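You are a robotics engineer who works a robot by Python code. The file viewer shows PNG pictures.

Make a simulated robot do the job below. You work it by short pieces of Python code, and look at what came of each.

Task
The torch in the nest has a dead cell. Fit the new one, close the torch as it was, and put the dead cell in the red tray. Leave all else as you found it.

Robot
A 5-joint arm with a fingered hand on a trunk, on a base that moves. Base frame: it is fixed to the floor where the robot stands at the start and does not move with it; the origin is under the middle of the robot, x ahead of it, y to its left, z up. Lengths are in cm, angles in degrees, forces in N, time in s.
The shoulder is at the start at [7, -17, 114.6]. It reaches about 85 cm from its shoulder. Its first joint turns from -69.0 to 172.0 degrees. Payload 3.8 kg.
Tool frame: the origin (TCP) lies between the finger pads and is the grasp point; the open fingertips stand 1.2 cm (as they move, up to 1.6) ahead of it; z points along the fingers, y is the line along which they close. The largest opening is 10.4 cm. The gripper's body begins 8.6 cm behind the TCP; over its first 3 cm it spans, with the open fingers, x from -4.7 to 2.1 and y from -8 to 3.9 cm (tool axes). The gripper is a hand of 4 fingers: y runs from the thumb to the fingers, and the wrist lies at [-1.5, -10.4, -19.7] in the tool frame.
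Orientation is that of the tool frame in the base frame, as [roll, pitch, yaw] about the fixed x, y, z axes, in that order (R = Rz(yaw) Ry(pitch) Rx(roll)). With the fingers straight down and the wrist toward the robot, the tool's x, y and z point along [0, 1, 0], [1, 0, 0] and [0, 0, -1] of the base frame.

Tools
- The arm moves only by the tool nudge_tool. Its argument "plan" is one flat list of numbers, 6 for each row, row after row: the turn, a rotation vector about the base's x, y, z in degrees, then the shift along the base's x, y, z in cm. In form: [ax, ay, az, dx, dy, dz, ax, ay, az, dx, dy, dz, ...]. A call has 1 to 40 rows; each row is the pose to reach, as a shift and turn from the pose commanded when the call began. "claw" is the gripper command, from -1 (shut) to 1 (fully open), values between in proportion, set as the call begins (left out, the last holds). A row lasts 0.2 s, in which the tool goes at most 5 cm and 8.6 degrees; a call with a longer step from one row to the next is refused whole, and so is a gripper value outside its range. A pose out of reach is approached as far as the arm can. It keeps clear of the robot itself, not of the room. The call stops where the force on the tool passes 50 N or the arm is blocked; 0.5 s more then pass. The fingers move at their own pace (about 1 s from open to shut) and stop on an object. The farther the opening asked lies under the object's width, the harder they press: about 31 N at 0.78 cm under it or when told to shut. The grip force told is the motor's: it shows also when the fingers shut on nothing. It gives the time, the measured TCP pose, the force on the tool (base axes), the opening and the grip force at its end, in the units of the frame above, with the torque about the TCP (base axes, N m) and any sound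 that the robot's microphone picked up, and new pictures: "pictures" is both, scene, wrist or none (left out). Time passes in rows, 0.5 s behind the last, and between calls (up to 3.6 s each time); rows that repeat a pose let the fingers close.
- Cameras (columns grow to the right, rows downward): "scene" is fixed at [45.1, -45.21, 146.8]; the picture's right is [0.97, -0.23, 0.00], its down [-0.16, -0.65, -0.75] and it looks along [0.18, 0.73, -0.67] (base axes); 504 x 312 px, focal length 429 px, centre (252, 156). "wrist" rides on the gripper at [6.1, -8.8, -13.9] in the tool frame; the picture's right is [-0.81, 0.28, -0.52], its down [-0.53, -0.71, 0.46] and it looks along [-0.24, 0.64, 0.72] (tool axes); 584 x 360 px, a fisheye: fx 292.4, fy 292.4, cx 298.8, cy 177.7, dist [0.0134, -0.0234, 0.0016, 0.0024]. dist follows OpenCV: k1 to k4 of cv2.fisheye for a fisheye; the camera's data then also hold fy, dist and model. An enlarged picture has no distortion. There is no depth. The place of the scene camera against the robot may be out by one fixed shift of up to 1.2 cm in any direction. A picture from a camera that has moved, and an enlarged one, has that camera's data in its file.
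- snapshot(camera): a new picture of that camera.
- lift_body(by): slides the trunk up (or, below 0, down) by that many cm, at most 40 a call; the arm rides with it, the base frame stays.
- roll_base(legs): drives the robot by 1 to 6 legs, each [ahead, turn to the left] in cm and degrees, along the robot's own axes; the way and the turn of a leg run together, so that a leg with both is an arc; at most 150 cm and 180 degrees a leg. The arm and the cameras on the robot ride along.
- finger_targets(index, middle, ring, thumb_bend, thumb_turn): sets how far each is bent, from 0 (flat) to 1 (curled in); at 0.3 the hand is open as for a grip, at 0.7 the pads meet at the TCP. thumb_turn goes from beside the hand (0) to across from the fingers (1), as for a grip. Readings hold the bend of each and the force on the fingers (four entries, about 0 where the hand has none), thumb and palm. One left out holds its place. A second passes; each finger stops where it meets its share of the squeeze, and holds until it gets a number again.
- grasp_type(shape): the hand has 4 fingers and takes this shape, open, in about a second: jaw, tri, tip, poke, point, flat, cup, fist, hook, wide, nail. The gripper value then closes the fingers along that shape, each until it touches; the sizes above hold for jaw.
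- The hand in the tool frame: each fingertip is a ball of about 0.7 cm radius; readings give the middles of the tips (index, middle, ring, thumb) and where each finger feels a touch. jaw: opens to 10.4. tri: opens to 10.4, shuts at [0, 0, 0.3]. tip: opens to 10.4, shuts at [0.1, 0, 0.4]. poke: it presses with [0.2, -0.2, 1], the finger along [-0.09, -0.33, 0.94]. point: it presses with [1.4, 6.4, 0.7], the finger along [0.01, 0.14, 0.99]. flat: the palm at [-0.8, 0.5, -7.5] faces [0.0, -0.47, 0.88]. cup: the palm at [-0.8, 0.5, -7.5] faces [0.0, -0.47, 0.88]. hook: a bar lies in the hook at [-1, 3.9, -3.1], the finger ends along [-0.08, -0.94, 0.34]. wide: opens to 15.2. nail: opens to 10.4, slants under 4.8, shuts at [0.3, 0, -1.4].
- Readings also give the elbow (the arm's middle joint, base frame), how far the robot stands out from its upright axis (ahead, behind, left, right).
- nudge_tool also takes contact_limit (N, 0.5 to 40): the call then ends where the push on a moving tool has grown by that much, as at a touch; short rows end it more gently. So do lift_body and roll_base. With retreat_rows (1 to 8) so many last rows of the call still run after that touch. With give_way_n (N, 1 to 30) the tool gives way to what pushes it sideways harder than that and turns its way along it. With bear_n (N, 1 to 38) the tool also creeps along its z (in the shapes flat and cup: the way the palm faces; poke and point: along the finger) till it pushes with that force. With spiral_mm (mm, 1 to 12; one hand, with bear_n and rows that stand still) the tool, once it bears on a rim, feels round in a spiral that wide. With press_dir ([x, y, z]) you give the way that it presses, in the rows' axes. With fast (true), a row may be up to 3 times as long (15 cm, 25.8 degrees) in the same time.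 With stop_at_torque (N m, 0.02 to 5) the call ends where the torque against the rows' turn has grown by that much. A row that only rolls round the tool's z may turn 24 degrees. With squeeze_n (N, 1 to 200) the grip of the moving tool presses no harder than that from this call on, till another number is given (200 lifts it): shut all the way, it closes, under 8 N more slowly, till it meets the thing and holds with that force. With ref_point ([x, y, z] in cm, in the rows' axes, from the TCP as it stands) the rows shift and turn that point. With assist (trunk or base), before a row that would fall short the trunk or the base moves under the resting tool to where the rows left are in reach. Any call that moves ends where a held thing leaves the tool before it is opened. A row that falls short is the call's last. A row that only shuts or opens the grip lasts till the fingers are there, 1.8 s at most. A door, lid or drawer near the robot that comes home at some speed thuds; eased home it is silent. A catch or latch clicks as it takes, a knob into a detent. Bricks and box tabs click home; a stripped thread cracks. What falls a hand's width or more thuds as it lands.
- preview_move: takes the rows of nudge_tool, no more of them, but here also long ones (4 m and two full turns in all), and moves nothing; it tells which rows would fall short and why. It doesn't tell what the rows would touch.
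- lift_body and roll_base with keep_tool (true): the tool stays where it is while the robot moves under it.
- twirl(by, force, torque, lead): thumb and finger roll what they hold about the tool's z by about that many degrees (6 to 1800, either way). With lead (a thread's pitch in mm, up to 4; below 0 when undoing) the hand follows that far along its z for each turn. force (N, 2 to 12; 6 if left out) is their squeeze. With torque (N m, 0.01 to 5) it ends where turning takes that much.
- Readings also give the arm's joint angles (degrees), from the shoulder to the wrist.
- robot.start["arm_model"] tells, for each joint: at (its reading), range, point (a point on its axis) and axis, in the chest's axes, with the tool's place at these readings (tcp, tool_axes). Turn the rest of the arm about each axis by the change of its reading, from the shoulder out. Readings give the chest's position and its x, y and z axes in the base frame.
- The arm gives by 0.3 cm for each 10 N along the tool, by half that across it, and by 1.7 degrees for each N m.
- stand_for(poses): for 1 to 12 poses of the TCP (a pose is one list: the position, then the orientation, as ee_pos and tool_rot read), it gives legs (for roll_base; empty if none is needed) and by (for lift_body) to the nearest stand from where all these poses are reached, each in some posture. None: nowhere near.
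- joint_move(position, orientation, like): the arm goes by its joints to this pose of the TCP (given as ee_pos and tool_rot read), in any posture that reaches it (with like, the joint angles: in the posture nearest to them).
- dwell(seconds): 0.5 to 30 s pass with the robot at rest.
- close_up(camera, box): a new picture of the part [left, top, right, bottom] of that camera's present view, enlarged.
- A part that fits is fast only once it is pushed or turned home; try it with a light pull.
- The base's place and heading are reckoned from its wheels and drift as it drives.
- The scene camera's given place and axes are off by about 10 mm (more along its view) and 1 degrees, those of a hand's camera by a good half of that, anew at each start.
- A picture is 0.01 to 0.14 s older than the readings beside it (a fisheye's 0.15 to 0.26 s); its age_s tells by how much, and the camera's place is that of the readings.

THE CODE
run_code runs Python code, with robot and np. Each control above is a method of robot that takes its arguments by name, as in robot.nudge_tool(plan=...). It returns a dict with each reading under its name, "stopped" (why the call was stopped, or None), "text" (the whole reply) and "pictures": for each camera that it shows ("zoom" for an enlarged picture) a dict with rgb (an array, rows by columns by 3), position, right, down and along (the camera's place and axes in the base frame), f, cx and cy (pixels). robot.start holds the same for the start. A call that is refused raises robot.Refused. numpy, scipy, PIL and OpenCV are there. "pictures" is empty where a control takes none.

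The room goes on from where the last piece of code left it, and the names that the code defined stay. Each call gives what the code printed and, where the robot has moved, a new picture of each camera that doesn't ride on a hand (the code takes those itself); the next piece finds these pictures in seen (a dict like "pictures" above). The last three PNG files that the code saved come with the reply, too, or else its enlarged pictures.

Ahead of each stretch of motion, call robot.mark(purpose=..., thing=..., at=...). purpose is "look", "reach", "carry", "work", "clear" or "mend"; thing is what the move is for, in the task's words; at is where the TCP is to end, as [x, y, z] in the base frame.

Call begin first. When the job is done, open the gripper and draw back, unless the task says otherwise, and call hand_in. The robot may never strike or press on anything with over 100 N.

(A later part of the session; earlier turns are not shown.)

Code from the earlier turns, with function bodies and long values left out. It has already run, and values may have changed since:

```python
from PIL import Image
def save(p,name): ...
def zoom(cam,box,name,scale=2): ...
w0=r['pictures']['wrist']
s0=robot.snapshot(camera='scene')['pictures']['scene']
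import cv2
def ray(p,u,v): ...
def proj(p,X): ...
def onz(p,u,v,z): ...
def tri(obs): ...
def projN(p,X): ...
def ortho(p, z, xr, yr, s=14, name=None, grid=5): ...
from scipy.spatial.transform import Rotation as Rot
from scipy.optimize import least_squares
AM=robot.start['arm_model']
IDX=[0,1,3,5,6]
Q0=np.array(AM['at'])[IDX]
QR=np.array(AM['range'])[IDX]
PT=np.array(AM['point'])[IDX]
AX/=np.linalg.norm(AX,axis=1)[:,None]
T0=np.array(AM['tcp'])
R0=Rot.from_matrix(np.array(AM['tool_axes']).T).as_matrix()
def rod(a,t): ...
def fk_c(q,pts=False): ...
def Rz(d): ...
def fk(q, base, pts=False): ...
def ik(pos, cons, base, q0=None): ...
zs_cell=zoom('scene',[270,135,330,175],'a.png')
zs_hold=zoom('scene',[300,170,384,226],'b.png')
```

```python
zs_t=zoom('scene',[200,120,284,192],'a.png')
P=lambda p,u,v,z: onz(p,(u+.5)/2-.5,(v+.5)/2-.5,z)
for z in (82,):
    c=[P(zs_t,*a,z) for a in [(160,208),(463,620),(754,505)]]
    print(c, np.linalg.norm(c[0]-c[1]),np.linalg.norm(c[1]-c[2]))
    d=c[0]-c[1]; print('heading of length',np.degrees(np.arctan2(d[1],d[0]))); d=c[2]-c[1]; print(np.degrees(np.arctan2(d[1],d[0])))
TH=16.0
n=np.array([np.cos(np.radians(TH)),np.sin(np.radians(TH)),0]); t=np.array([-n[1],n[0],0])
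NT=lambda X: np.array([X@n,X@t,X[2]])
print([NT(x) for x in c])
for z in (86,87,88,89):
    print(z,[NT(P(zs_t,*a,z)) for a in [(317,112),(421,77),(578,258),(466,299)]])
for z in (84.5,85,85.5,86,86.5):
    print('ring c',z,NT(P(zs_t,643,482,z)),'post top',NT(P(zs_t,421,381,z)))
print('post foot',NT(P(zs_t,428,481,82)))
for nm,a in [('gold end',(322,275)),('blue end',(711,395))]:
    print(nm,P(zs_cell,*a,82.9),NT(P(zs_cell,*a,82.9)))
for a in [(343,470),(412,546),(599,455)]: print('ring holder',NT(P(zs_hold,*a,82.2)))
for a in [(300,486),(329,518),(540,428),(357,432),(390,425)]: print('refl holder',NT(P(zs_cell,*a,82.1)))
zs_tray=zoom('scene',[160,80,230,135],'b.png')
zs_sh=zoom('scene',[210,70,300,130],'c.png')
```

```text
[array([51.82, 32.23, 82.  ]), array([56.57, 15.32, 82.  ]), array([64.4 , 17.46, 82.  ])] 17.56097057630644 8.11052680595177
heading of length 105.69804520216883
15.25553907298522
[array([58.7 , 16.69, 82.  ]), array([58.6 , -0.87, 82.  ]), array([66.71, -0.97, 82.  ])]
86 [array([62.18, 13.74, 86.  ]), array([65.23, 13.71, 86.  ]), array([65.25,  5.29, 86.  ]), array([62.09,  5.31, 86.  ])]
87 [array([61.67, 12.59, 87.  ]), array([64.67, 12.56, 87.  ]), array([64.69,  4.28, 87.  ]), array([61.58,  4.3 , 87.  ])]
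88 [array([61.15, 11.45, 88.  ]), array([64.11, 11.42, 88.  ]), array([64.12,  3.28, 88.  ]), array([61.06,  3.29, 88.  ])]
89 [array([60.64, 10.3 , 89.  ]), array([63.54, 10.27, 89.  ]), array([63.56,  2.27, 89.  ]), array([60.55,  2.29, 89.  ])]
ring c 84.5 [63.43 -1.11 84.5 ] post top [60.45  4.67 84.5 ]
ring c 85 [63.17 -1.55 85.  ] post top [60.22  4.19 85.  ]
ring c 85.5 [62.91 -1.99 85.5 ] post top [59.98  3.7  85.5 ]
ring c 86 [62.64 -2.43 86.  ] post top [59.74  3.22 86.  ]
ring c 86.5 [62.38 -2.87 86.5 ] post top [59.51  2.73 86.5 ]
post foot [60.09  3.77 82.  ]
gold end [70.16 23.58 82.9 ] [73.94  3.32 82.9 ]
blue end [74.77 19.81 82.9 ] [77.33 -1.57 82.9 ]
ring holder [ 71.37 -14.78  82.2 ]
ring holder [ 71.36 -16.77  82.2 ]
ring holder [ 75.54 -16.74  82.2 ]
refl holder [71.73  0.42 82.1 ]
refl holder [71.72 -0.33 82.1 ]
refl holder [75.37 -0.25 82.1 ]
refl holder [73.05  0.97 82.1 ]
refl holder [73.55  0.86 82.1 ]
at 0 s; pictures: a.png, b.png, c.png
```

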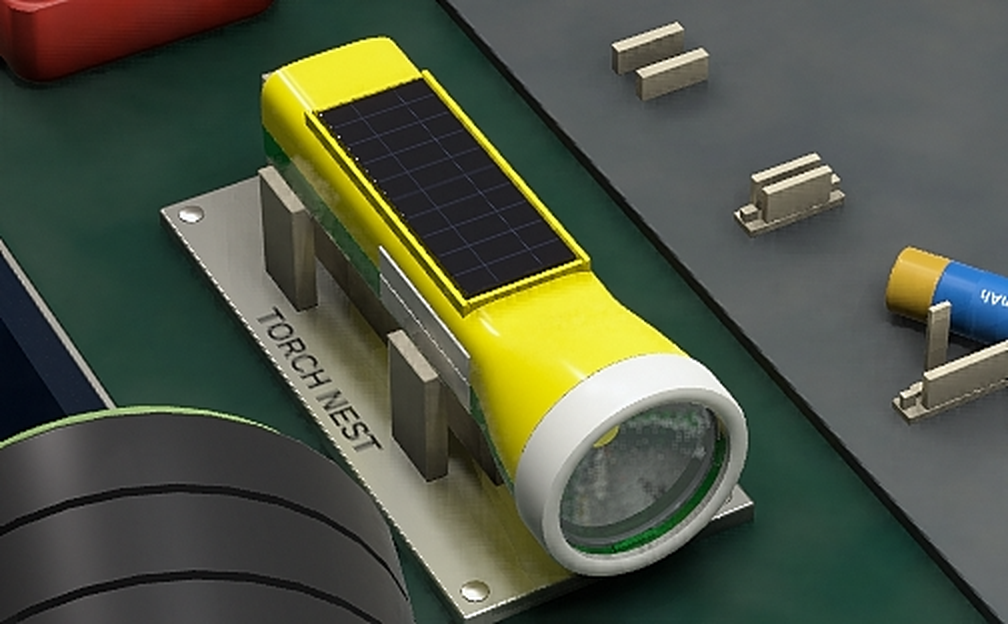

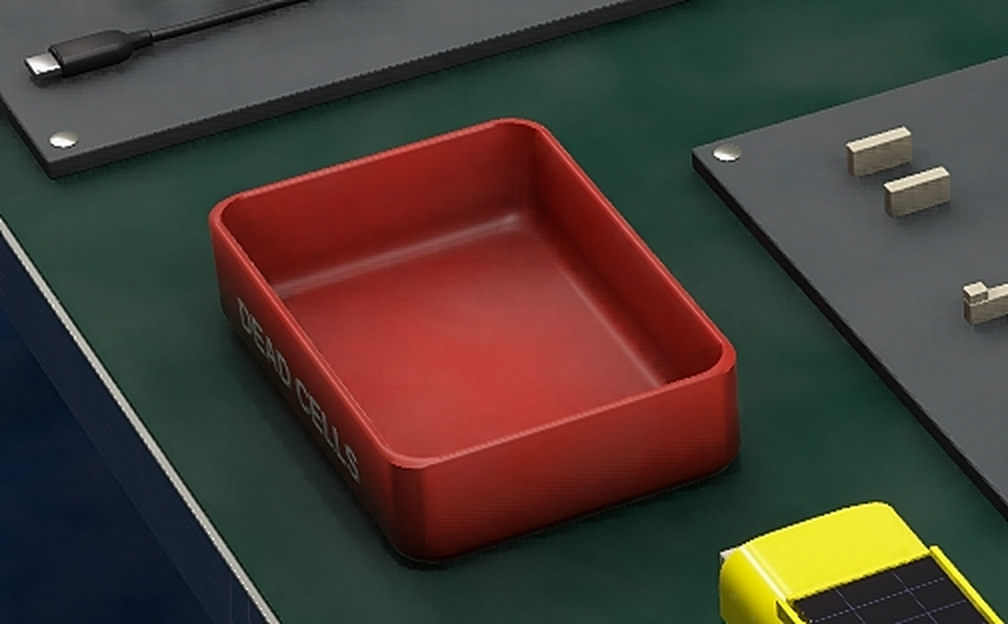

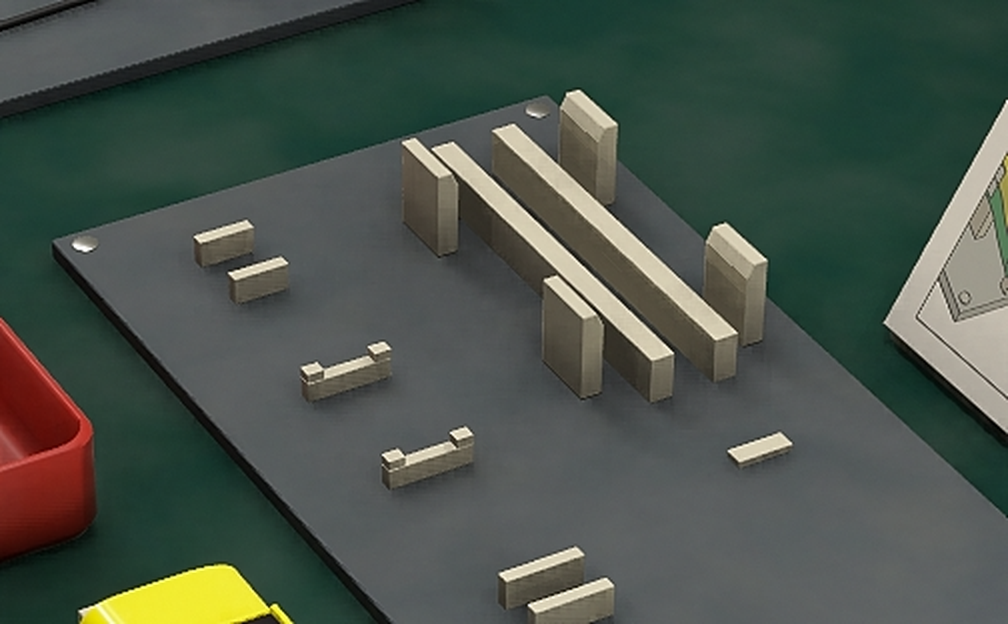

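```python
W=lambda a,b,z: a*n+b*t+np.array([0,0,z])
def hv(h): return np.array([np.cos(np.radians(h)),np.sin(np.radians(h)),0])
def rollof(R): return np.degrees(np.arcsin(R[2,0]))   # elevation of tool x
def solve_y(pos,h,base,q0=None):
    q,e=ik(pos,lambda R:R[:,1]-hv(h),base,q0); p,R=fk(q,base); return q,e,rollof(R)
def mkbase(n0,t0,psi,H):
    b=W(n0,t0,0); return (b[0],b[1],TH+psi,H)
for n0 in (8,14,20):
  for t0,psi in ((21,0),(15,8),(27,-8)):
    print('stand',n0,t0,psi)
    for H in (118,128,138,146):
        b=mkbase(n0,t0,psi,H); o=[]
        for nm,pos,h,q0 in [('ring',W(62.6,-1.7,86),TH,None),('hold',W(73.4,-15.8,85),TH,None),('shell',W(62.6,5.5,87),TH,None),('cell',W(62.6,10.3,86.5),TH,None),('flip',W(75.6,.9,83),TH-145,[50,0,30,-100,140]),('flip2',W(75.6,.9,83),TH-145,[50,20,30,-100,-140])]:
            q,e,r=solve_y(pos,h,b,q0)
            o.append('%s %.0f%s'%(nm,r,'X%.1f'%e if e>.05 else '')+(str(q.round().astype(int)) if 'flip' in nm and e<3 else ''))
        print('  ',H,' | '.join(o))
```

```text
stand 8 21 0
   118 ring -10 | hold -23 | shell -0 | cell 7 | flip -18X10.2 | flip2 2X21.6
   128 ring -9 | hold -21 | shell -0 | cell 6 | flip -15X11.9 | flip2 2X22.8
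   138 ring -8 | hold -19 | shell -0 | cell 5 | flip -12X14.6 | flip2 1X24.6
   146 ring -7 | hold -18X2.7 | shell -0 | cell 4 | flip -9X17.5 | flip2 1X26.6
stand 8 15 8
   118 ring -8 | hold -23 | shell 3 | cell 10 | flip -16X7.7 | flip2 3X18.6
   128 ring -6 | hold -20 | shell 3 | cell 9 | flip -13X9.5 | flip2 3X19.6
   138 ring -4 | hold -17 | shell 4 | cell 9 | flip -10X12.3 | flip2 3X21.2
   146 ring -3 | hold -15X0.2 | shell 4 | cell 9 | flip -7X15.3 | flip2 3X23.2
stand 8 27 -8
   118 ring -12 | hold -24 | shell -3 | cell 4 | flip -18X13.0 | flip2 2X24.7
   128 ring -12 | hold -22 | shell -3 | cell 3 | flip -15X14.7 | flip2 0X26.0
   138 ring -11 | hold -21X1.2 | shell -4 | cell 1 | flip -12X17.3 | flip2 -0X28.0
   146 ring -10 | hold -21X5.7 | shell -4 | cell 1 | flip -9X20.0 | flip2 -1X30.1
stand 14 21 0
   118 ring -11 | hold -27 | shell -0 | cell 7 | flip -23X6.2 | flip2 3X20.1
   128 ring -10 | hold -24 | shell -0 | cell 6 | flip -20X8.0 | flip2 2X21.0
   138 ring -8 | hold -21 | shell -0 | cell 5 | flip -16X10.8 | flip2 2X22.5
   146 ring -7 | hold -18 | shell -0 | cell 5 | flip -12X13.7 | flip2 1X24.3
stand 14 15 8
   118 ring -8 | hold -26 | shell 4 | cell 12 | flip -21X3.7 | flip2 4X17.2
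   128 ring -6 | hold -22 | shell 4 | cell 11 | flip -18X5.4 | flip2 3X17.8
   138 ring -3 | hold -18 | shell 5 | cell 10 | flip -14X8.4 | flip2 3X19.0
   146 ring -2 | hold -15 | shell 5 | cell 9 | flip -10X11.5 | flip2 3X20.7
stand 14 27 -8
   118 ring -14 | hold -27 | shell -4 | cell 4 | flip -24X9.2 | flip2 2X23.1
   128 ring -13 | hold -25 | shell -4 | cell 2 | flip -21X11.0 | flip2 1X24.3
   138 ring -12 | hold -23 | shell -4 | cell 1 | flip -17X13.6 | flip2 0X26.1
   146 ring -11 | hold -22X1.5 | shell -5 | cell 0 | flip -13X16.4 | flip2 -0X27.9
stand 20 21 0
   118 ring -12 | hold -29 | shell -0 | cell 8 | flip -27X3.7 | flip2 3X19.6
   128 ring -10 | hold -25 | shell -0 | cell 7 | flip -26X4.2 | flip2 2X20.1
   138 ring -8 | hold -22 | shell -0 | cell 5 | flip -20X7.1 | flip2 2X21.1
   146 ring -7 | hold -19 | shell -0 | cell 4 | flip -16X10.2 | flip2 2X22.5
stand 20 15 8
   118 ring -8 | hold -28 | shell 5 | cell 14 | flip -24X3.2 | flip2 4X16.9
   128 ring -5 | hold -23 | shell 5 | cell 12 | flip -22X1.3[  59    5   14 -114  140] | flip2 3X16.9
   138 ring -2 | hold -18 | shell 6 | cell 11 | flip -17X4.6 | flip2 3X17.5
   146 ring -1 | hold -15 | shell 6 | cell 10 | flip -14X7.9 | flip2 3X18.8
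stand 20 27 -8
   118 ring -17 | hold -31 | shell -5 | cell 3 | flip -29X6.1 | flip2 2X22.4
   128 ring -15 | hold -28 | shell -5 | cell 2 | flip -27X7.5 | flip2 1X23.3
   138 ring -13 | hold -25 | shell -5 | cell 0 | flip -22X10.1 | flip2 1X24.7
   146 ring -12 | hold -23 | shell -5 | cell -1 | flip -17X12.9 | flip2 0X26.3
at 0 s; pictures: none, as the robot has not moved
```

```python
def best(pos,h,b,seeds):
    r=[solve_y(pos,h,b,s) for s in seeds]; return min(r,key=lambda x:x[1])
SF=[[50,0,30,-100,160],[50,0,30,-100,-160]]
for n0 in (12,17,22):
  for t0,psi in ((21,0),(15,8),(27,-8),(10,15),(21,10),(21,-10),(15,0),(27,0)):
    print('stand',n0,t0,psi)
    for H in (122,130,138):
        b=mkbase(n0,t0,psi,H); o=[]
        for nm,pos,h,sd in [('ring',W(62.6,-1.7,86),TH,[None]),('shell',W(62.6,5.5,87),TH,[None]),('new',W(75.6,.9,83),TH+35,[None]),('cellflip',W(62.6,10.3,86.5),TH+180,SF),('newflip',W(75.6,.9,83),TH-145,SF)]:
            q,e,r=best(pos,h,b,sd)
            o.append('%s %.0f%s'%(nm,r,'X%.1f'%e if e>.05 else '')+(str(q.round().astype(int)) if 'flip' in nm and e<1.5 else ''))
        print('  ',H,' | '.join(o))
```

```text
stand 12 21 0
   122 ring -10 | shell -0 | new -34 | cellflip 5X4.3 | newflip -20X8.1
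   130 ring -9 | shell -0 | new -34 | cellflip 3X2.2 | newflip -18X9.7
   138 ring -8 | shell -0 | new -34 | cellflip 1X0.6[  56   -7    9 -101 -172] | newflip -14X12.0
stand 12 15 8
   122 ring -7 | shell 4 | new -30 | cellflip 13X4.8 | newflip -18X5.5
   130 ring -5 | shell 4 | new -29 | cellflip 10X2.5 | newflip -15X7.2
   138 ring -4 | shell 4 | new -28 | cellflip 6[  53   -7   13 -103 -163] | newflip -12X9.7
stand 12 27 -8
   122 ring -13 | shell -3 | new -41 | cellflip 2X3.6 | newflip -21X11.0
   130 ring -13 | shell -4 | new -41 | cellflip -9X2.7 | newflip -18X12.7
   138 ring -12 | shell -4 | new -41 | cellflip -9X2.7 | newflip -15X14.8
stand 12 10 15
   122 ring -4 | shell 7 | new -27 | cellflip 18X4.6 | newflip -16X3.6
   130 ring -2 | shell 7 | new -26 | cellflip 16X2.2 | newflip -12X5.5
   138 ring 0 | shell 8 | new -25 | cellflip 12X0.3[  53   -6   13 -104 -155] | newflip -10X8.0
stand 12 21 10
   122 ring -17 | shell -7 | new -39 | cellflip 10X6.6 | newflip -18X5.2
   130 ring -14 | shell -5 | new -37 | cellflip 10X4.0 | newflip -14X6.7
   138 ring -11 | shell -3 | new -35 | cellflip 8X0.1[  42    0   35 -115 -168] | newflip -10X8.9
stand 12 21 -10
   122 ring -4 | shell 6 | new -29 | cellflip 1X2.0 | newflip -21X10.9
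   130 ring -4 | shell 5 | new -30 | cellflip -2X0.7[  66  -17    2 -105 -172] | newflip -20X12.8
   138 ring -5 | shell 3 | new -32 | cellflip -3X3.3 | newflip -18X15.2
stand 12 15 0
   122 ring -2 | shell 9 | new -25 | cellflip 9X3.0 | newflip -20X7.7
   130 ring -2 | shell 8 | new -26 | cellflip 5X1.1[  65  -14    2 -106 -163] | newflip -18X9.6
   138 ring -1 | shell 7 | new -26 | cellflip -0X1.3[  53  -12   13 -102 -168] | newflip -16X12.1
stand 12 27 0
   122 ring -19 | shell -9 | new -44 | cellflip 4X5.2 | newflip -20X8.7
   130 ring -16 | shell -8 | new -43 | cellflip 4X3.2 | newflip -16X10.1
   138 ring -14 | shell -7 | new -41 | cellflip 3X2.3 | newflip -12X12.2
stand 17 21 0
   122 ring -11 | shell -0 | new -35 | cellflip 7X8.3 | newflip -25X4.8
   130 ring -9 | shell -0 | new -34 | cellflip 4X5.7 | newflip -22X6.5
   138 ring -8 | shell -0 | new -34 | cellflip -1X1.9 | newflip -18X8.9
stand 17 15 8
   122 ring -7 | shell 5 | new -29 | cellflip 15X8.5 | newflip -23X2.1
   130 ring -5 | shell 5 | new -28 | cellflip 13X5.8 | newflip -19X3.9
   138 ring -3 | shell 5 | new -28 | cellflip 5X2.2 | newflip -15X6.5
stand 17 27 -8
   122 ring -15 | shell -4 | new -42 | cellflip 2X7.3 | newflip -26X8.0
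   130 ring -14 | shell -5 | new -42 | cellflip 1X5.3 | newflip -23X9.7
   138 ring -13 | shell -5 | new -42 | cellflip -10X1.6 | newflip -19X11.9
stand 17 10 15
   122 ring -3 | shell 9 | new -26 | cellflip 22X8.1 | newflip -19X0.1[  69    8    5 -115  145]
   130 ring -1 | shell 9 | new -24 | cellflip 20X5.1 | newflip -15X2.0
   138 ring 2 | shell 10 | new -23 | cellflip 11X2.0 | newflip -12X4.7
stand 17 21 10
   122 ring -17 | shell -6 | new -39 | cellflip 13X10.5 | newflip -24X2.2
   130 ring -13 | shell -4 | new -36 | cellflip 12X7.5 | newflip -18X3.4
   138 ring -10 | shell -2 | new -34 | cellflip 8X3.4 | newflip -13X5.7
stand 17 21 -10
   122 ring -5 | shell 6 | new -29 | cellflip 2X6.0 | newflip -26X7.7
   130 ring -5 | shell 4 | new -31 | cellflip -2X3.7 | newflip -24X9.7
   138 ring -6 | shell 3 | new -33 | cellflip -3X2.0 | newflip -21X12.2
stand 17 15 0
   122 ring -2 | shell 9 | new -25 | cellflip 11X6.8 | newflip -24X4.3
   130 ring -2 | shell 8 | new -26 | cellflip 6X4.5 | newflip -22X6.3
   138 ring -1 | shell 7 | new -26 | cellflip -4X0.9[  39  -13   39 -115 -170] | newflip -19X8.9
stand 17 27 0
   122 ring -20 | shell -9 | new -44 | cellflip 4X9.1 | newflip -25X5.8
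   130 ring -17 | shell -8 | new -43 | cellflip 4X6.5 | newflip -21X7.1
   138 ring -14 | shell -7 | new -41 | cellflip 3X3.3 | newflip -16X9.2
stand 22 21 0
   122 ring -12 | shell -0 | new -35 | cellflip 9X12.2 | newflip -30X2.2
   130 ring -10 | shell -0 | new -34 | cellflip 6X9.2 | newflip -27X3.5
   138 ring -8 | shell -0 | new -34 | cellflip -1X5.1 | newflip -22X5.9
stand 22 15 8
   122 ring -6 | shell 6 | new -28 | cellflip 19X12.0 | newflip -26X1.7
   130 ring -4 | shell 6 | new -28 | cellflip 17X9.0 | newflip -23X0.6[  57    5   14 -113  140]
   138 ring -2 | shell 6 | new -27 | cellflip 4X5.3 | newflip -19X3.3
stand 22 27 -8
   122 ring -17 | shell -5 | new -43 | cellflip 2X11.3 | newflip -32X5.3
   130 ring -15 | shell -5 | new -43 | cellflip 1X8.6 | newflip -28X6.8
   138 ring -13 | shell -6 | new -43 | cellflip -10X4.2 | newflip -24X9.0
stand 22 10 15
   122 ring -1X0.4 | shell 11X0.2 | new -24 | cellflip 26X11.2 | newflip -22X3.5
   130 ring 1 | shell 11 | new -23 | cellflip 26X7.9 | newflip -19X1.1[  62    6    2 -106  147]
   138 ring 4 | shell 11 | new -22 | cellflip 11X4.9 | newflip -15X1.5
stand 22 21 10
   122 ring -17 | shell -6X0.1 | new -38 | cellflip 17X14.2 | newflip -29X1.8
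   130 ring -12 | shell -3 | new -35 | cellflip 16X10.7 | newflip -22X0.2[  54   12   19 -115  135]
   138 ring -8 | shell -1 | new -33 | cellflip 9X6.5 | newflip -16X2.6
stand 22 21 -10
   122 ring -6 | shell 5 | new -29 | cellflip 2X10.0 | newflip -31X4.6
   130 ring -6 | shell 3 | new -32 | cellflip -2X7.3 | newflip -29X6.7
   138 ring -7 | shell 2 | new -34 | cellflip -15X3.9 | newflip -26X9.3
stand 22 15 0
   122 ring -2 | shell 10 | new -24 | cellflip 13X10.5 | newflip -28X1.3[  70   -2    2 -115  138]
   130 ring -2 | shell 8 | new -25 | cellflip 9X7.9 | newflip -26X3.1
   138 ring -1 | shell 7 | new -26 | cellflip -5X4.1 | newflip -23X5.9
stand 22 27 0
   122 ring -21 | shell -10 | new -44 | cellflip 4X13.0 | newflip -32X3.3
   130 ring -17 | shell -8 | new -42 | cellflip 4X9.9 | newflip -26X4.1
   138 ring -14 | shell -7 | new -41 | cellflip 3X5.9 | newflip -20X6.2
at 0 s; pictures: none, as the robot has not moved
```

```python
def yd(h,tau): return hv(h)*np.cos(np.radians(tau))+np.array([0,0,-np.sin(np.radians(tau))])
def solve_yt(pos,h,tau,base,q0=None):
    q,e=ik(pos,lambda R:R[:,1]-yd(h,tau),base,q0); p,R=fk(q,base); return q,e,rollof(R)
newp=W(76.5,-.5,83.3)
for n0 in (14,19,23):
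  for t0,psi in ((21,0),(27,0),(15,10),(21,10),(26,10),(15,20),(21,20),(10,20)):
    s='%d %d %d: '%(n0,t0,psi)
    b=mkbase(n0,t0,psi,126)
    s+=' '.join('%s %.0f%s'%(nm,r[2],'X' if r[1]>.05 else '') for nm,r in [(nm,solve_y(pos,TH,b)) for nm,pos in [('ring',W(62.6,-1.7,86)),('shell',W(62.6,5.5,87)),('seat',W(62.6,12,86.5))]])
    for tau in (10,20):
        o=[]
        for H in (118,124,130,136):
            q,e,r=solve_yt(newp,TH-145,tau,mkbase(n0,t0,psi,H),[50,0,30,-100,140])
            o.append('%.0f'%r if e<.05 else 'X%.0f'%e)
        s+=' | tau %d: '%tau+' '.join(o)
    print(s)
```

```text
14 21 0: ring -10 shell -0 seat 9 | tau 10: X3 X4 X5 X7 | tau 20: X0 X1 X2 X4
14 27 0: ring -18 shell -9 seat 1 | tau 10: X4 X5 X6 X7 | tau 20: X0 X1 X2 X4
14 15 10: ring -7 shell 3 seat 12 | tau 10: X0 X1 X2 X4 | tau 20: X3 X1 -5 X1
14 21 10: ring -16 shell -6 seat 4 | tau 10: X1 X1 X2 X4 | tau 20: X3 X0 -1 X0
14 26 10: ring -22 shell -13 seat -3 | tau 10: X1 X1 X2 X4 | tau 20: X3 4 3 X0
14 15 20: ring -13 shell -3 seat 7 | tau 10: X2 X1 -2 X1 | tau 20: X5 X2 8 7
14 21 20: ring -22 shell -12 seat -2 | tau 10: X1 X1 2 X1 | tau 20: X5 X1 14 12
14 10 20: ring -6 shell 5 seat 15 | tau 10: X2 X1 -6 X2 | tau 20: X6 X3 4 3
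19 21 0: ring -10 shell -0 seat 9 | tau 10: X0 X1 X2 X4 | tau 20: X3 X2 -11 X0
19 27 0: ring -19 shell -9 seat 1 | tau 10: X2 X2 X3 X4 | tau 20: X2 X1 -7 X0
19 15 10: ring -6 shell 4 seat 14 | tau 10: X3 X2 X0 X1 | tau 20: X6 X5 X0 -3
19 21 10: ring -15 shell -5 seat 5 | tau 10: X2 X1 -9 X1 | tau 20: X5 X4 3 2
19 26 10: ring -22 shell -12 seat -3 | tau 10: X1 X0 -6 X1 | tau 20: X4 X3 8 6
19 15 20: ring -11 shell -0 seat 10 | tau 10: X5 X5 X2 1 | tau 20: X9 X5 X1 9
19 21 20: ring -20 shell -10 seat 1 | tau 10: X4 X4 X2 6 | tau 20: X7 X4 17 15
19 10 20: ring -3 shell 8 seat 18 | tau 10: X6 X5 X2 -3 | tau 20: X9 X6 X1 4
23 21 0: ring -11 shell -0 seat 10 | tau 10: X2 X1 -24 X2 | tau 20: X5 X4 X1 -10
23 27 0: ring -19 shell -9 seat 1 | tau 10: X1 -29 X0 X2 | tau 20: X4 X3 -4 -5
23 15 10: ring -5 shell 5 seat 15 | tau 10: X6 X5 X3 -11 | tau 20: X9 X7 X2 -2
23 21 10: ring -14 shell -4 seat 6 | tau 10: X5 X4 X3 -7 | tau 20: X7 X7 X1 4
23 26 10: ring -21 shell -12 seat -2 | tau 10: X3 X3 X2 -3 | tau 20: X6 X6 10 9
23 15 20: ring -8 shell 2 seat 12 | tau 10: X8 X7 X5 3 | tau 20: X11 X6 X2 10
23 21 20: ring -16 shell -7 seat 3 | tau 10: X7 X6 X4 9 | tau 20: X10 X5 X1 16
23 10 20: ring -1 shell 10 seat 20 | tau 10: X9 X8 X5 X0 | tau 20: X12 X7 X3 5
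at 0 s; pictures: none, as the robot has not moved
```

```python
robot.mark(purpose='reach',thing='front ring of the torch',at=list(W(62.6,-1.7,86)))
r=robot.grasp_type(shape='tip'); print(r['text'])
zh=zoom('scene',[230,215,360,312],'a.png')
zh2=zoom('wrist',[240,70,480,340],'b.png')
```

```text
t: 0.9
ee_pos: [57.65, -15.48, 94.01]
tool_rot: [-180.0, 0.0, 90.0]
wrist_force: [0.3, 0.1, -0.3]
torque: [0.0, 0.02, 0.0]
grip_width: 10.32
grip_force: 0.0
shape: tip
bend: [0.31, 0.9, 0.92, 0.3, 0.97]
finger forces: [0.0, 0.0, 0.0, 0.0, 0.0, 0.0]
fingertips: [[0.05, 5.81, 0.27], [-0.83, -0.32, -4.33], [-2.52, -0.7, -4.92], [-0.04, -5.95, 0.11]]
joint angles: [39.7, 0.0, 0.0, 111.3, 0.0, -114.0, 0.0]
elbow: [30.89, -17.26, 90.29]
trunk travel left (down, up): [-59.8, 34.2]
robot x, y, heading: [0.03, -0.15, 0.1]
stands out: [64.5, 27.2, 30.9, 30.9]
chest position: [-0.06, 0.05, 114.57]
chest axes: [[1.0, 0.0, 0.0], [0.0, 1.0, 0.0001], [0.0, -0.0001, 1.0]]
at 1 s; pictures: scene, a.png, b.png
```

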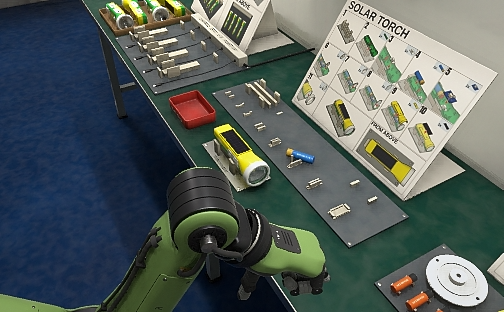

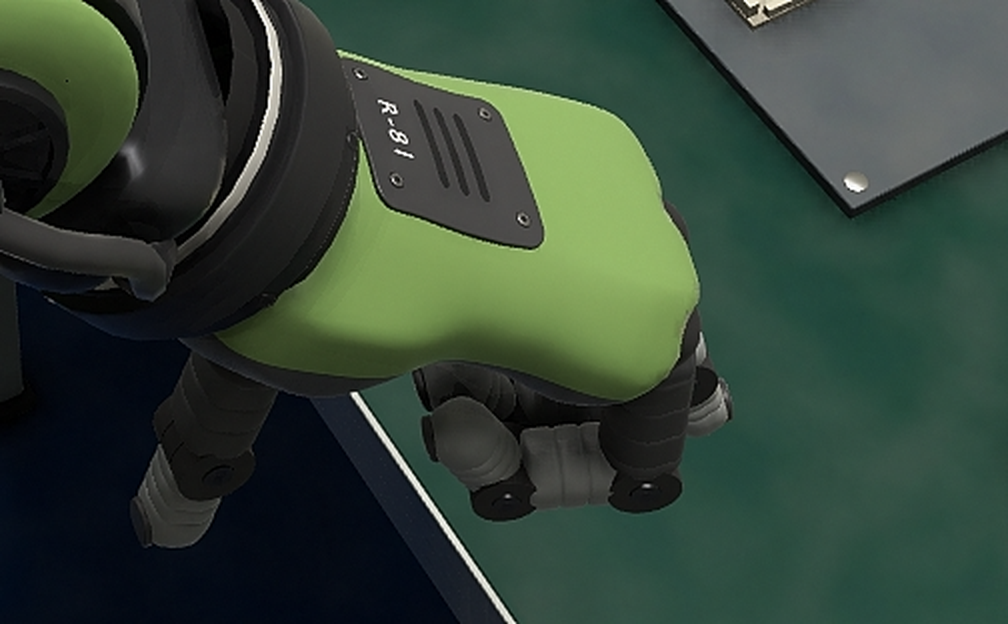

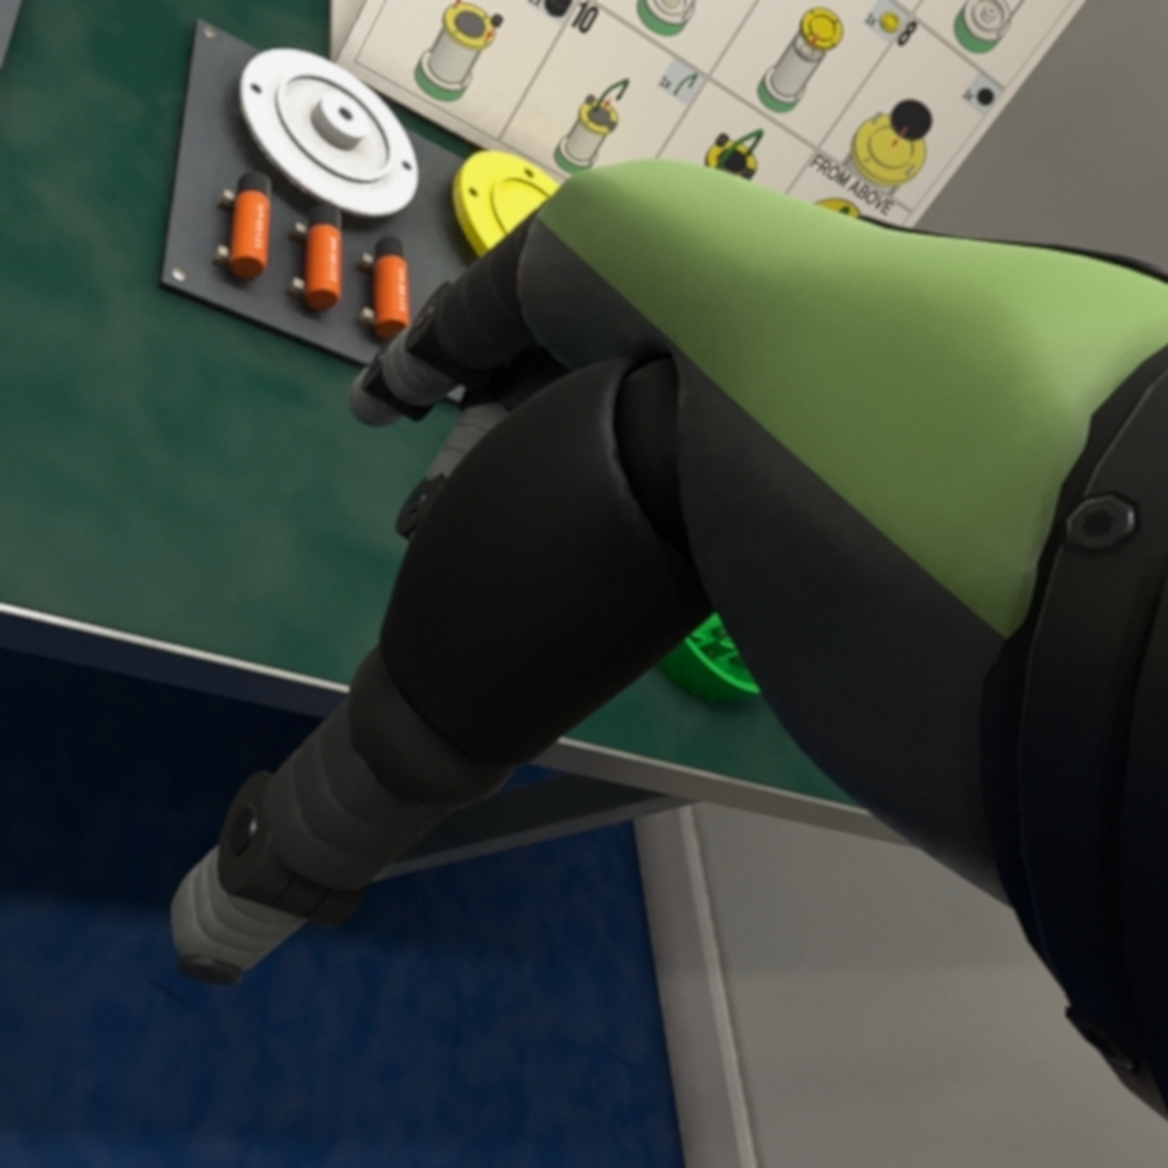

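```python
def pose(r):
    return np.array(r['ee_pos'],float),Rot.from_euler('xyz',r['tool_rot'],degrees=True).as_matrix()
p0,Rt=pose(r)
def H2(u,v): return (u+.5)/2-.5,(v+.5)/2-.5
for i,f in enumerate(r['fingertips']):
    X=p0+Rt@np.array(f); print(i,proj(zh,X)*2,proj(zh2,X)*2)
def onplane(p,u,v,o0,nn):
    o,d=ray(p,u,v); return o+d*((o0-o)@nn)/(d@nn)
for nm,a,x in [('thumb tip',(183,515),0),('ring tip',(458,432),-2.5),('ring DIP',(505,500),-3.3),('ring PIP',(647,490),-3.3),('ring MCP',(648,400),-3.3)]:
    X=onplane(zh,*H2(*a),p0+Rt@np.array([x,0,0]),Rt[:,0]); print(nm,Rt.T@(X-p0))
# ring size
for a in [(543,520),(747,440),(690,380),(600,575),(513,470),(640,353)]:
    print(NT(onplane(zs_t,*H2(*a),W(0,-2.2,0),t)))
```

```text
0 [724.66 419.99] [364.85 406.22]
1 [481.16 394.16] [502.04 581.3 ]
2 [490.55 455.07] [619.38 648.73]
3 [200.65 535.48] [ 180.86 1003.75]
thumb tip [ 0.   -6.32 -0.8 ]
ring tip [-2.5  -1.43 -5.99]
ring DIP [-3.3  -0.64 -4.56]
ring PIP [-3.3   2.35 -3.73]
ring MCP [-3.3   2.02 -7.04]
[60.09 -2.2  85.81]
[65.64 -2.2  85.75]
[64.01 -2.2  88.44]
[61.62 -2.2  83.2 ]
[59.33 -2.2  87.79]
[62.66 -2.2  89.9 ]
at 1 s; pictures: none, as the robot has not moved
```

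```python
def overlay(p,pts,name,scale=2,circ=None,lines=None):
    im=cv2.resize(p['rgb'],None,fx=scale,fy=scale,interpolation=cv2.INTER_CUBIC)
    im=np.ascontiguousarray(im)
    f=lambda X:(proj(p,X)+.5)*scale-.5
    for X in pts:
        u=f(X); cv2.drawMarker(im,(int(round(u[0])),int(round(u[1]))),(255,0,255),cv2.MARKER_CROSS,10,1)
    for X,rad in (circ or []):
        d=X-p['position']; d/=np.linalg.norm(d); a=np.cross(d,[0,0,1.]); a/=np.linalg.norm(a); b=np.cross(d,a)
        pp=np.array([f(X+rad*(np.cos(k)*a+np.sin(k)*b)) for k in np.linspace(0,2*np.pi,40)])
        cv2.polylines(im,[(pp*16).astype(np.int32)],True,(255,0,255),1,cv2.LINE_AA,4)
    for L in (lines or []):
        pp=np.array([f(X) for X in L]); cv2.polylines(im,[(pp*16).astype(np.int32)],False,(255,0,255),1,cv2.LINE_AA,4)
    Image.fromarray(im).save(name)
def tips(r):
    p,R=pose(r); return [p+R@np.array(f) for f in r['fingertips']]
w1=robot.snapshot(camera='wrist')['pictures']['wrist']
overlay(w1,[p0],'a.png',circ=[(X,.7) for X in tips(r)])
overlay(zh2,[p0],'b.png',circ=[(X,.7) for X in tips(r)])
overlay(zh,[p0],'c.png',circ=[(X,.7) for X in tips(r)])
print({k:v for k,v in zh2.items() if k!='rgb'})
print(Rt.T@(w1['position']-p0),Rt.T@w1['right'],Rt.T@w1['down'],Rt.T@w1['along'])
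```

```text
{'position': array([ 48.89,  -9.45, 107.82]), 'right': array([ 0.27, -0.81,  0.52]), 'down': array([-0.71, -0.53, -0.46]), 'along': array([ 0.65, -0.24, -0.72]), 'f': 494.4, 'cx': 145.7, 'cy': 221.4, 'age_s': 0.222}
[  6.03  -8.76 -13.81] [-0.81  0.27 -0.52] [-0.53 -0.71  0.46] [-0.24  0.65  0.72]
at 1 s; pictures: a.png, b.png, c.png
```

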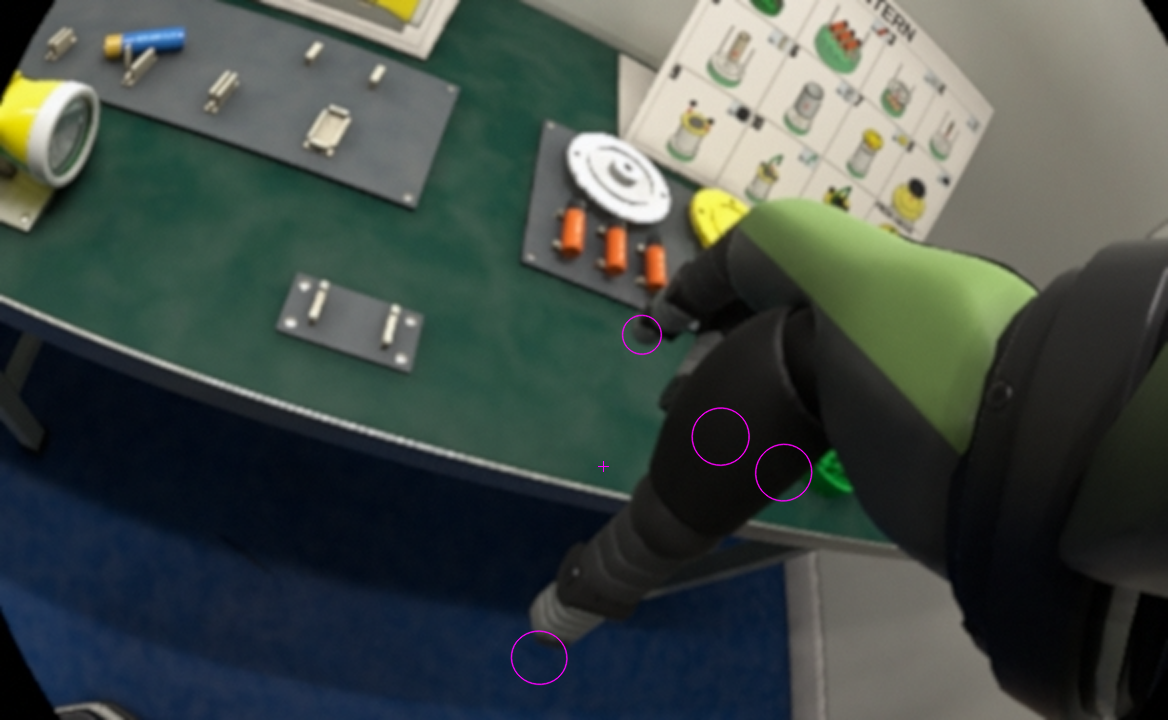

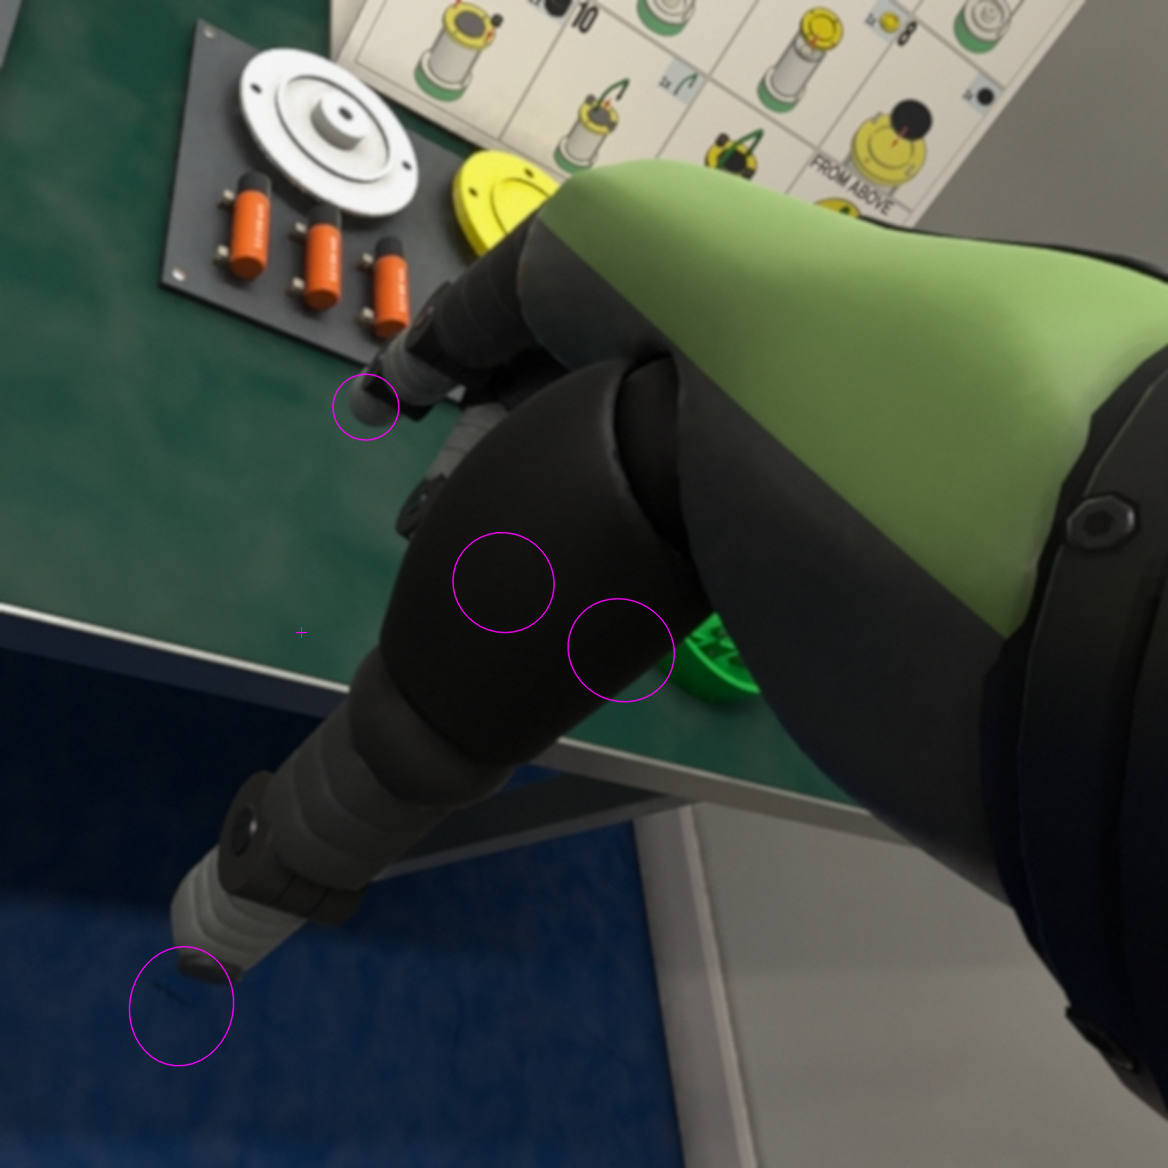

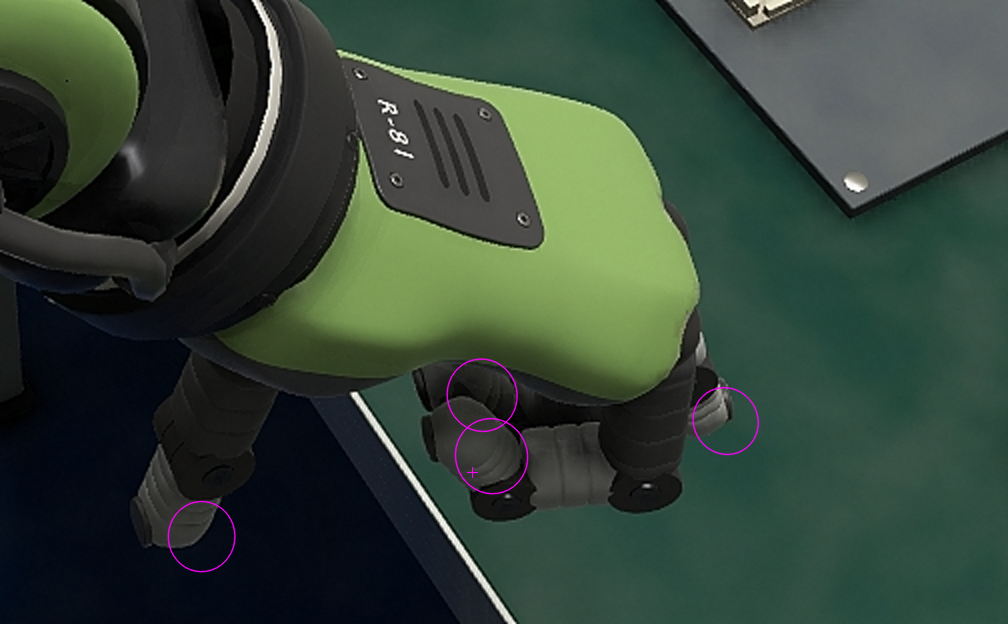

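```python
def orthoT(p,z,nr,tr,s=14,name=None,grid=5,Wf=None):
    Wf=Wf or (n,t)
    xs=np.arange(nr[1],nr[0],-1/s); ys=np.arange(tr[1],tr[0],-1/s)
    X=xs[:,None,None]*Wf[0]+ys[None,:,None]*Wf[1]+np.array([0,0,z])
    u,v=projN(p,X)
    im=np.ascontiguousarray(cv2.remap(p['rgb'],u.astype('f4'),v.astype('f4'),cv2.INTER_CUBIC))
    if grid:
      ov=im.copy()
      for x in np.arange(np.ceil(nr[0]/grid)*grid,nr[1],grid):
        r_=int(round((nr[1]-x)*s)); cv2.line(ov,(0,r_),(im.shape[1],r_),(255,255,255),1)
        for I in (im,ov): cv2.putText(I,'%g'%x,(2,r_-2),0,0.45,(255,0,255),1)
      for y in np.arange(np.ceil(tr[0]/grid)*grid,tr[1],grid):
        c_=int(round((tr[1]-y)*s)); cv2.line(ov,(c_,0),(c_,im.shape[0]),(255,255,255),1)
        for I in (im,ov): cv2.putText(I,'%g'%y,(c_+2,12),0,0.45,(255,0,255),1)
      im=cv2.addWeighted(im,0.7,ov,0.3,0)
    if name: Image.fromarray(im).save(name)
    return im
zs_all=robot.close_up(camera='scene',box=[160,70,420,260])['pictures']['zoom']
orthoT(zs_all,82,(50,92),(-30,42),18,'a.png')
for z in (84,85): print('tray rim',z,[NT(P(zs_tray,*a,z)) for a in [(205,205),(525,112),(745,362),(405,475)]])
print('tray foot',[NT(P(zs_tray,*a,81.6)) for a in [(420,568),(745,462)]])
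```

```text
tray rim 84 [array([57.98, 35.61, 84.  ]), array([65.92, 35.54, 84.  ]), array([66.03, 24.03, 84.  ]), array([57.94, 23.93, 84.  ])]
tray rim 85 [array([57.55, 34.15, 85.  ]), array([65.36, 34.08, 85.  ]), array([65.47, 22.76, 85.  ]), array([57.51, 22.65, 85.  ])]
tray foot [array([57.95, 23.75, 81.6 ]), array([65.72, 23.69, 81.6 ])]
at 1 s; pictures: a.png
```

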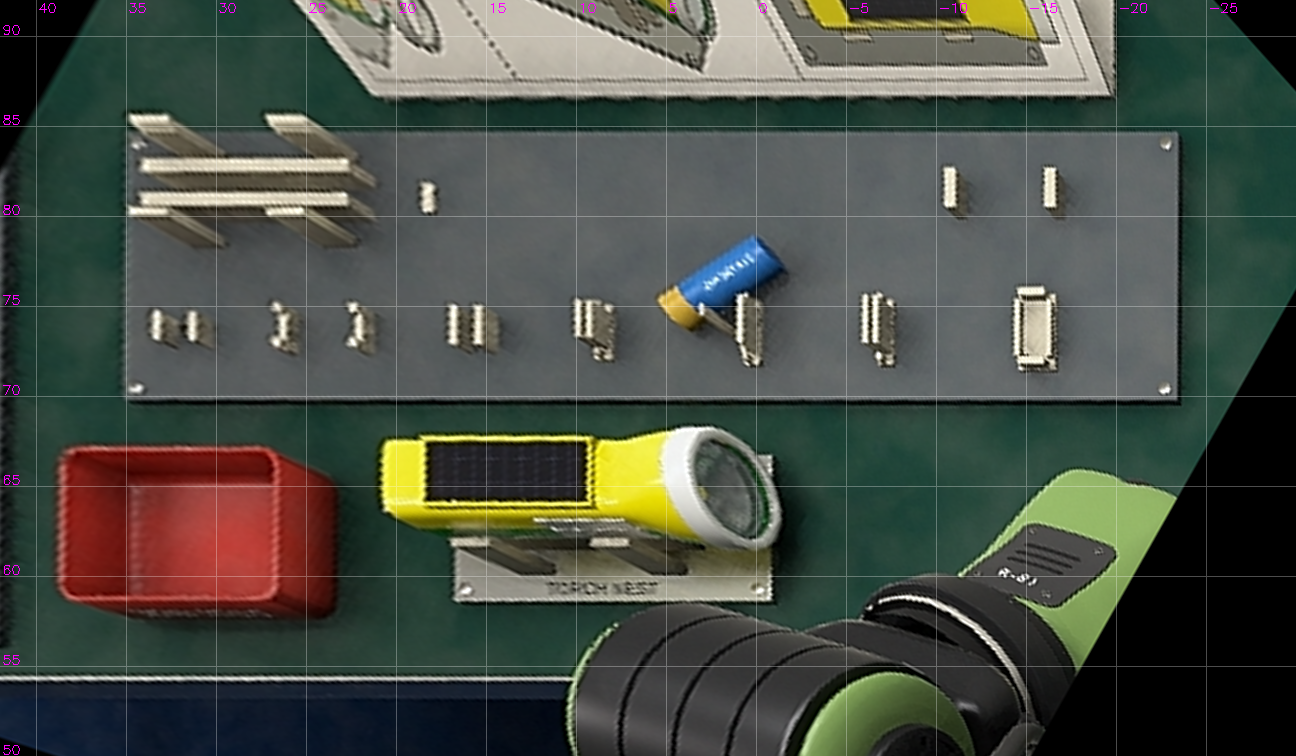

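```python
newp=W(76.8,-.8,83.1)
res=[]
for tau in (8,14):
 for n0 in (14,18,22):
  for psi in (5,12,20,28):
   for t0 in (8,13,18,23,28):
    bb=None
    for H in (126,129,132,135,138,141):
        q,e,rr=solve_yt(newp,TH-145,tau,mkbase(n0,t0,psi,H),[50,5,25,-105,145])
        if e<.02:
            m=min(q[3]+115,q[2]-8)
            if bb is None or m>bb[0]: bb=(m,H,q,rr)
    if bb is None or bb[0]<2: continue
    b=mkbase(n0,t0,psi,bb[1])
    o=[solve_y(pos,TH,b) for pos in (W(62.6,-1.7,86),W(62.6,5.5,87),W(62.6,12.3,86.5))]
    res.append((tau,n0,t0,psi,bb[1],round(bb[0],1),bb[2].round(),round(bb[3],1),[round(x[2],1) if x[1]<.05 else None for x in o]))
for x in res:
    if x[8][2] is not None and abs(x[7]-x[8][2])<7: print(x)
```

```text
(8, 14, 23, 20, 129, np.float64(8.5), array([  49.,   24.,   30., -107.,  142.]), np.float64(-2.5), [np.float64(-21.6), np.float64(-12.9), np.float64(-3.1)])
(8, 14, 28, 20, 126, np.float64(7.4), array([  58.,   30.,   15., -103.,  132.]), np.float64(-7.8), [np.float64(-30.6), np.float64(-22.2), np.float64(-11.9)])
(8, 14, 13, 28, 132, np.float64(5.5), array([  39.,   21.,   43., -110.,  158.]), np.float64(6.1), [np.float64(-9.9), np.float64(-1.0), np.float64(8.8)])
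(8, 14, 18, 28, 135, np.float64(14.2), array([  38.,   24.,   36., -101.,  157.]), np.float64(8.3), [np.float64(-12.7), np.float64(-5.4), np.float64(3.6)])
(8, 18, 23, 20, 138, np.float64(19.9), array([ 41.,  21.,  28., -95., 148.]), np.float64(1.1), [np.float64(-11.1), np.float64(-4.9), np.float64(2.7)])
(8, 18, 13, 28, 138, np.float64(10.9), array([  31.,   19.,   46., -104.,  163.]), np.float64(7.8), [np.float64(0.0), np.float64(6.4), np.float64(14.0)])
(8, 18, 18, 28, 141, np.float64(20.6), array([ 31.,  22.,  37., -94., 161.]), np.float64(9.9), [np.float64(-1.1), np.float64(3.3), np.float64(9.8)])
(8, 22, 28, 12, 138, np.float64(17.7), array([ 40.,  19.,  29., -97., 139.]), np.float64(-5.0), [np.float64(-13.9), np.float64(-8.0), np.float64(-0.9)])
(8, 22, 23, 20, 141, np.float64(16.6), array([ 27.,  20.,  46., -98., 154.]), np.float64(5.8), [np.float64(-4.4), np.float64(-0.0), np.float64(6.1)])
(8, 22, 18, 28, 141, np.float64(12.7), array([  19.,   21.,   57., -102.,  167.]), np.float64(13.6), [np.float64(17.5), np.float64(9.5), np.float64(13.7)])
(14, 14, 23, 12, 126, np.float64(5.1), array([  52.,   18.,   36., -110.,  139.]), np.float64(-5.3), [np.float64(-19.5), np.float64(-9.9), np.float64(0.3)])
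(14, 14, 28, 12, 126, np.float64(8.1), array([  52.,   22.,   34., -107.,  136.]), np.float64(-3.4), [np.float64(-26.0), np.float64(-17.1), np.float64(-7.1)])
(14, 14, 18, 20, 135, np.float64(18.3), array([ 43.,  18.,  33., -97., 151.]), np.float64(2.6), [np.float64(-11.0), np.float64(-3.0), np.float64(5.7)])
(14, 14, 13, 28, 138, np.float64(20.2), array([ 36.,  19.,  38., -95., 163.]), np.float64(9.4), [np.float64(-4.7), np.float64(2.7), np.float64(11.0)])
(14, 18, 23, 12, 135, np.float64(13.9), array([  40.,   16.,   40., -101.,  144.]), np.float64(-1.5), [np.float64(-13.2), np.float64(-5.5), np.float64(2.9)])
(14, 18, 28, 12, 135, np.float64(16.3), array([ 38.,  20.,  41., -99., 143.]), np.float64(2.2), [np.float64(-18.3), np.float64(-11.3), np.float64(-3.2)])
(14, 18, 18, 20, 141, np.float64(24.0), array([ 35.,  16.,  36., -91., 155.]), np.float64(4.3), [np.float64(-4.9), np.float64(1.7), np.float64(8.8)])
(14, 18, 23, 20, 141, np.float64(25.5), array([ 32.,  20.,  38., -89., 155.]), np.float64(8.2), [np.float64(-9.1), np.float64(-3.3), np.float64(3.7)])
(14, 18, 13, 28, 141, np.float64(19.1), array([ 27.,  18.,  48., -96., 167.]), np.float64(11.2), [np.float64(2.1), np.float64(7.9), np.float64(14.7)])
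(14, 18, 18, 28, 141, np.float64(20.6), array([ 23.,  21.,  51., -94., 168.]), np.float64(15.5), [np.float64(-1.1), np.float64(3.3), np.float64(9.8)])
(14, 22, 28, 5, 135, np.float64(11.3), array([  39.,   15.,   43., -104.,  136.]), np.float64(-5.6), [np.float64(-16.5), np.float64(-9.2), np.float64(-1.1)])
(14, 22, 23, 12, 141, np.float64(20.3), array([ 32.,  14.,  42., -95., 147.]), np.float64(0.0), [np.float64(-8.3), np.float64(-2.0), np.float64(4.8)])
(14, 22, 28, 12, 141, np.float64(23.0), array([ 30.,  18.,  43., -92., 147.]), np.float64(4.1), [np.float64(-12.4), np.float64(-6.7), np.float64(-0.1)])
(14, 22, 18, 20, 141, np.float64(15.7), array([ 22.,  16.,  57., -99., 160.]), np.float64(7.2), [np.float64(-1.3), np.float64(4.3), np.float64(10.7)])
(14, 22, 23, 20, 141, np.float64(18.2), array([ 20.,  20.,  58., -97., 161.]), np.float64(11.8), [np.float64(-4.4), np.float64(-0.0), np.float64(6.1)])
(14, 22, 13, 28, 141, np.float64(13.3), array([  17.,   17.,   63., -102.,  171.]), np.float64(12.8), [np.float64(9.2), np.float64(12.2), np.float64(17.7)])
at 1 s; pictures: none, as the robot has not moved
```

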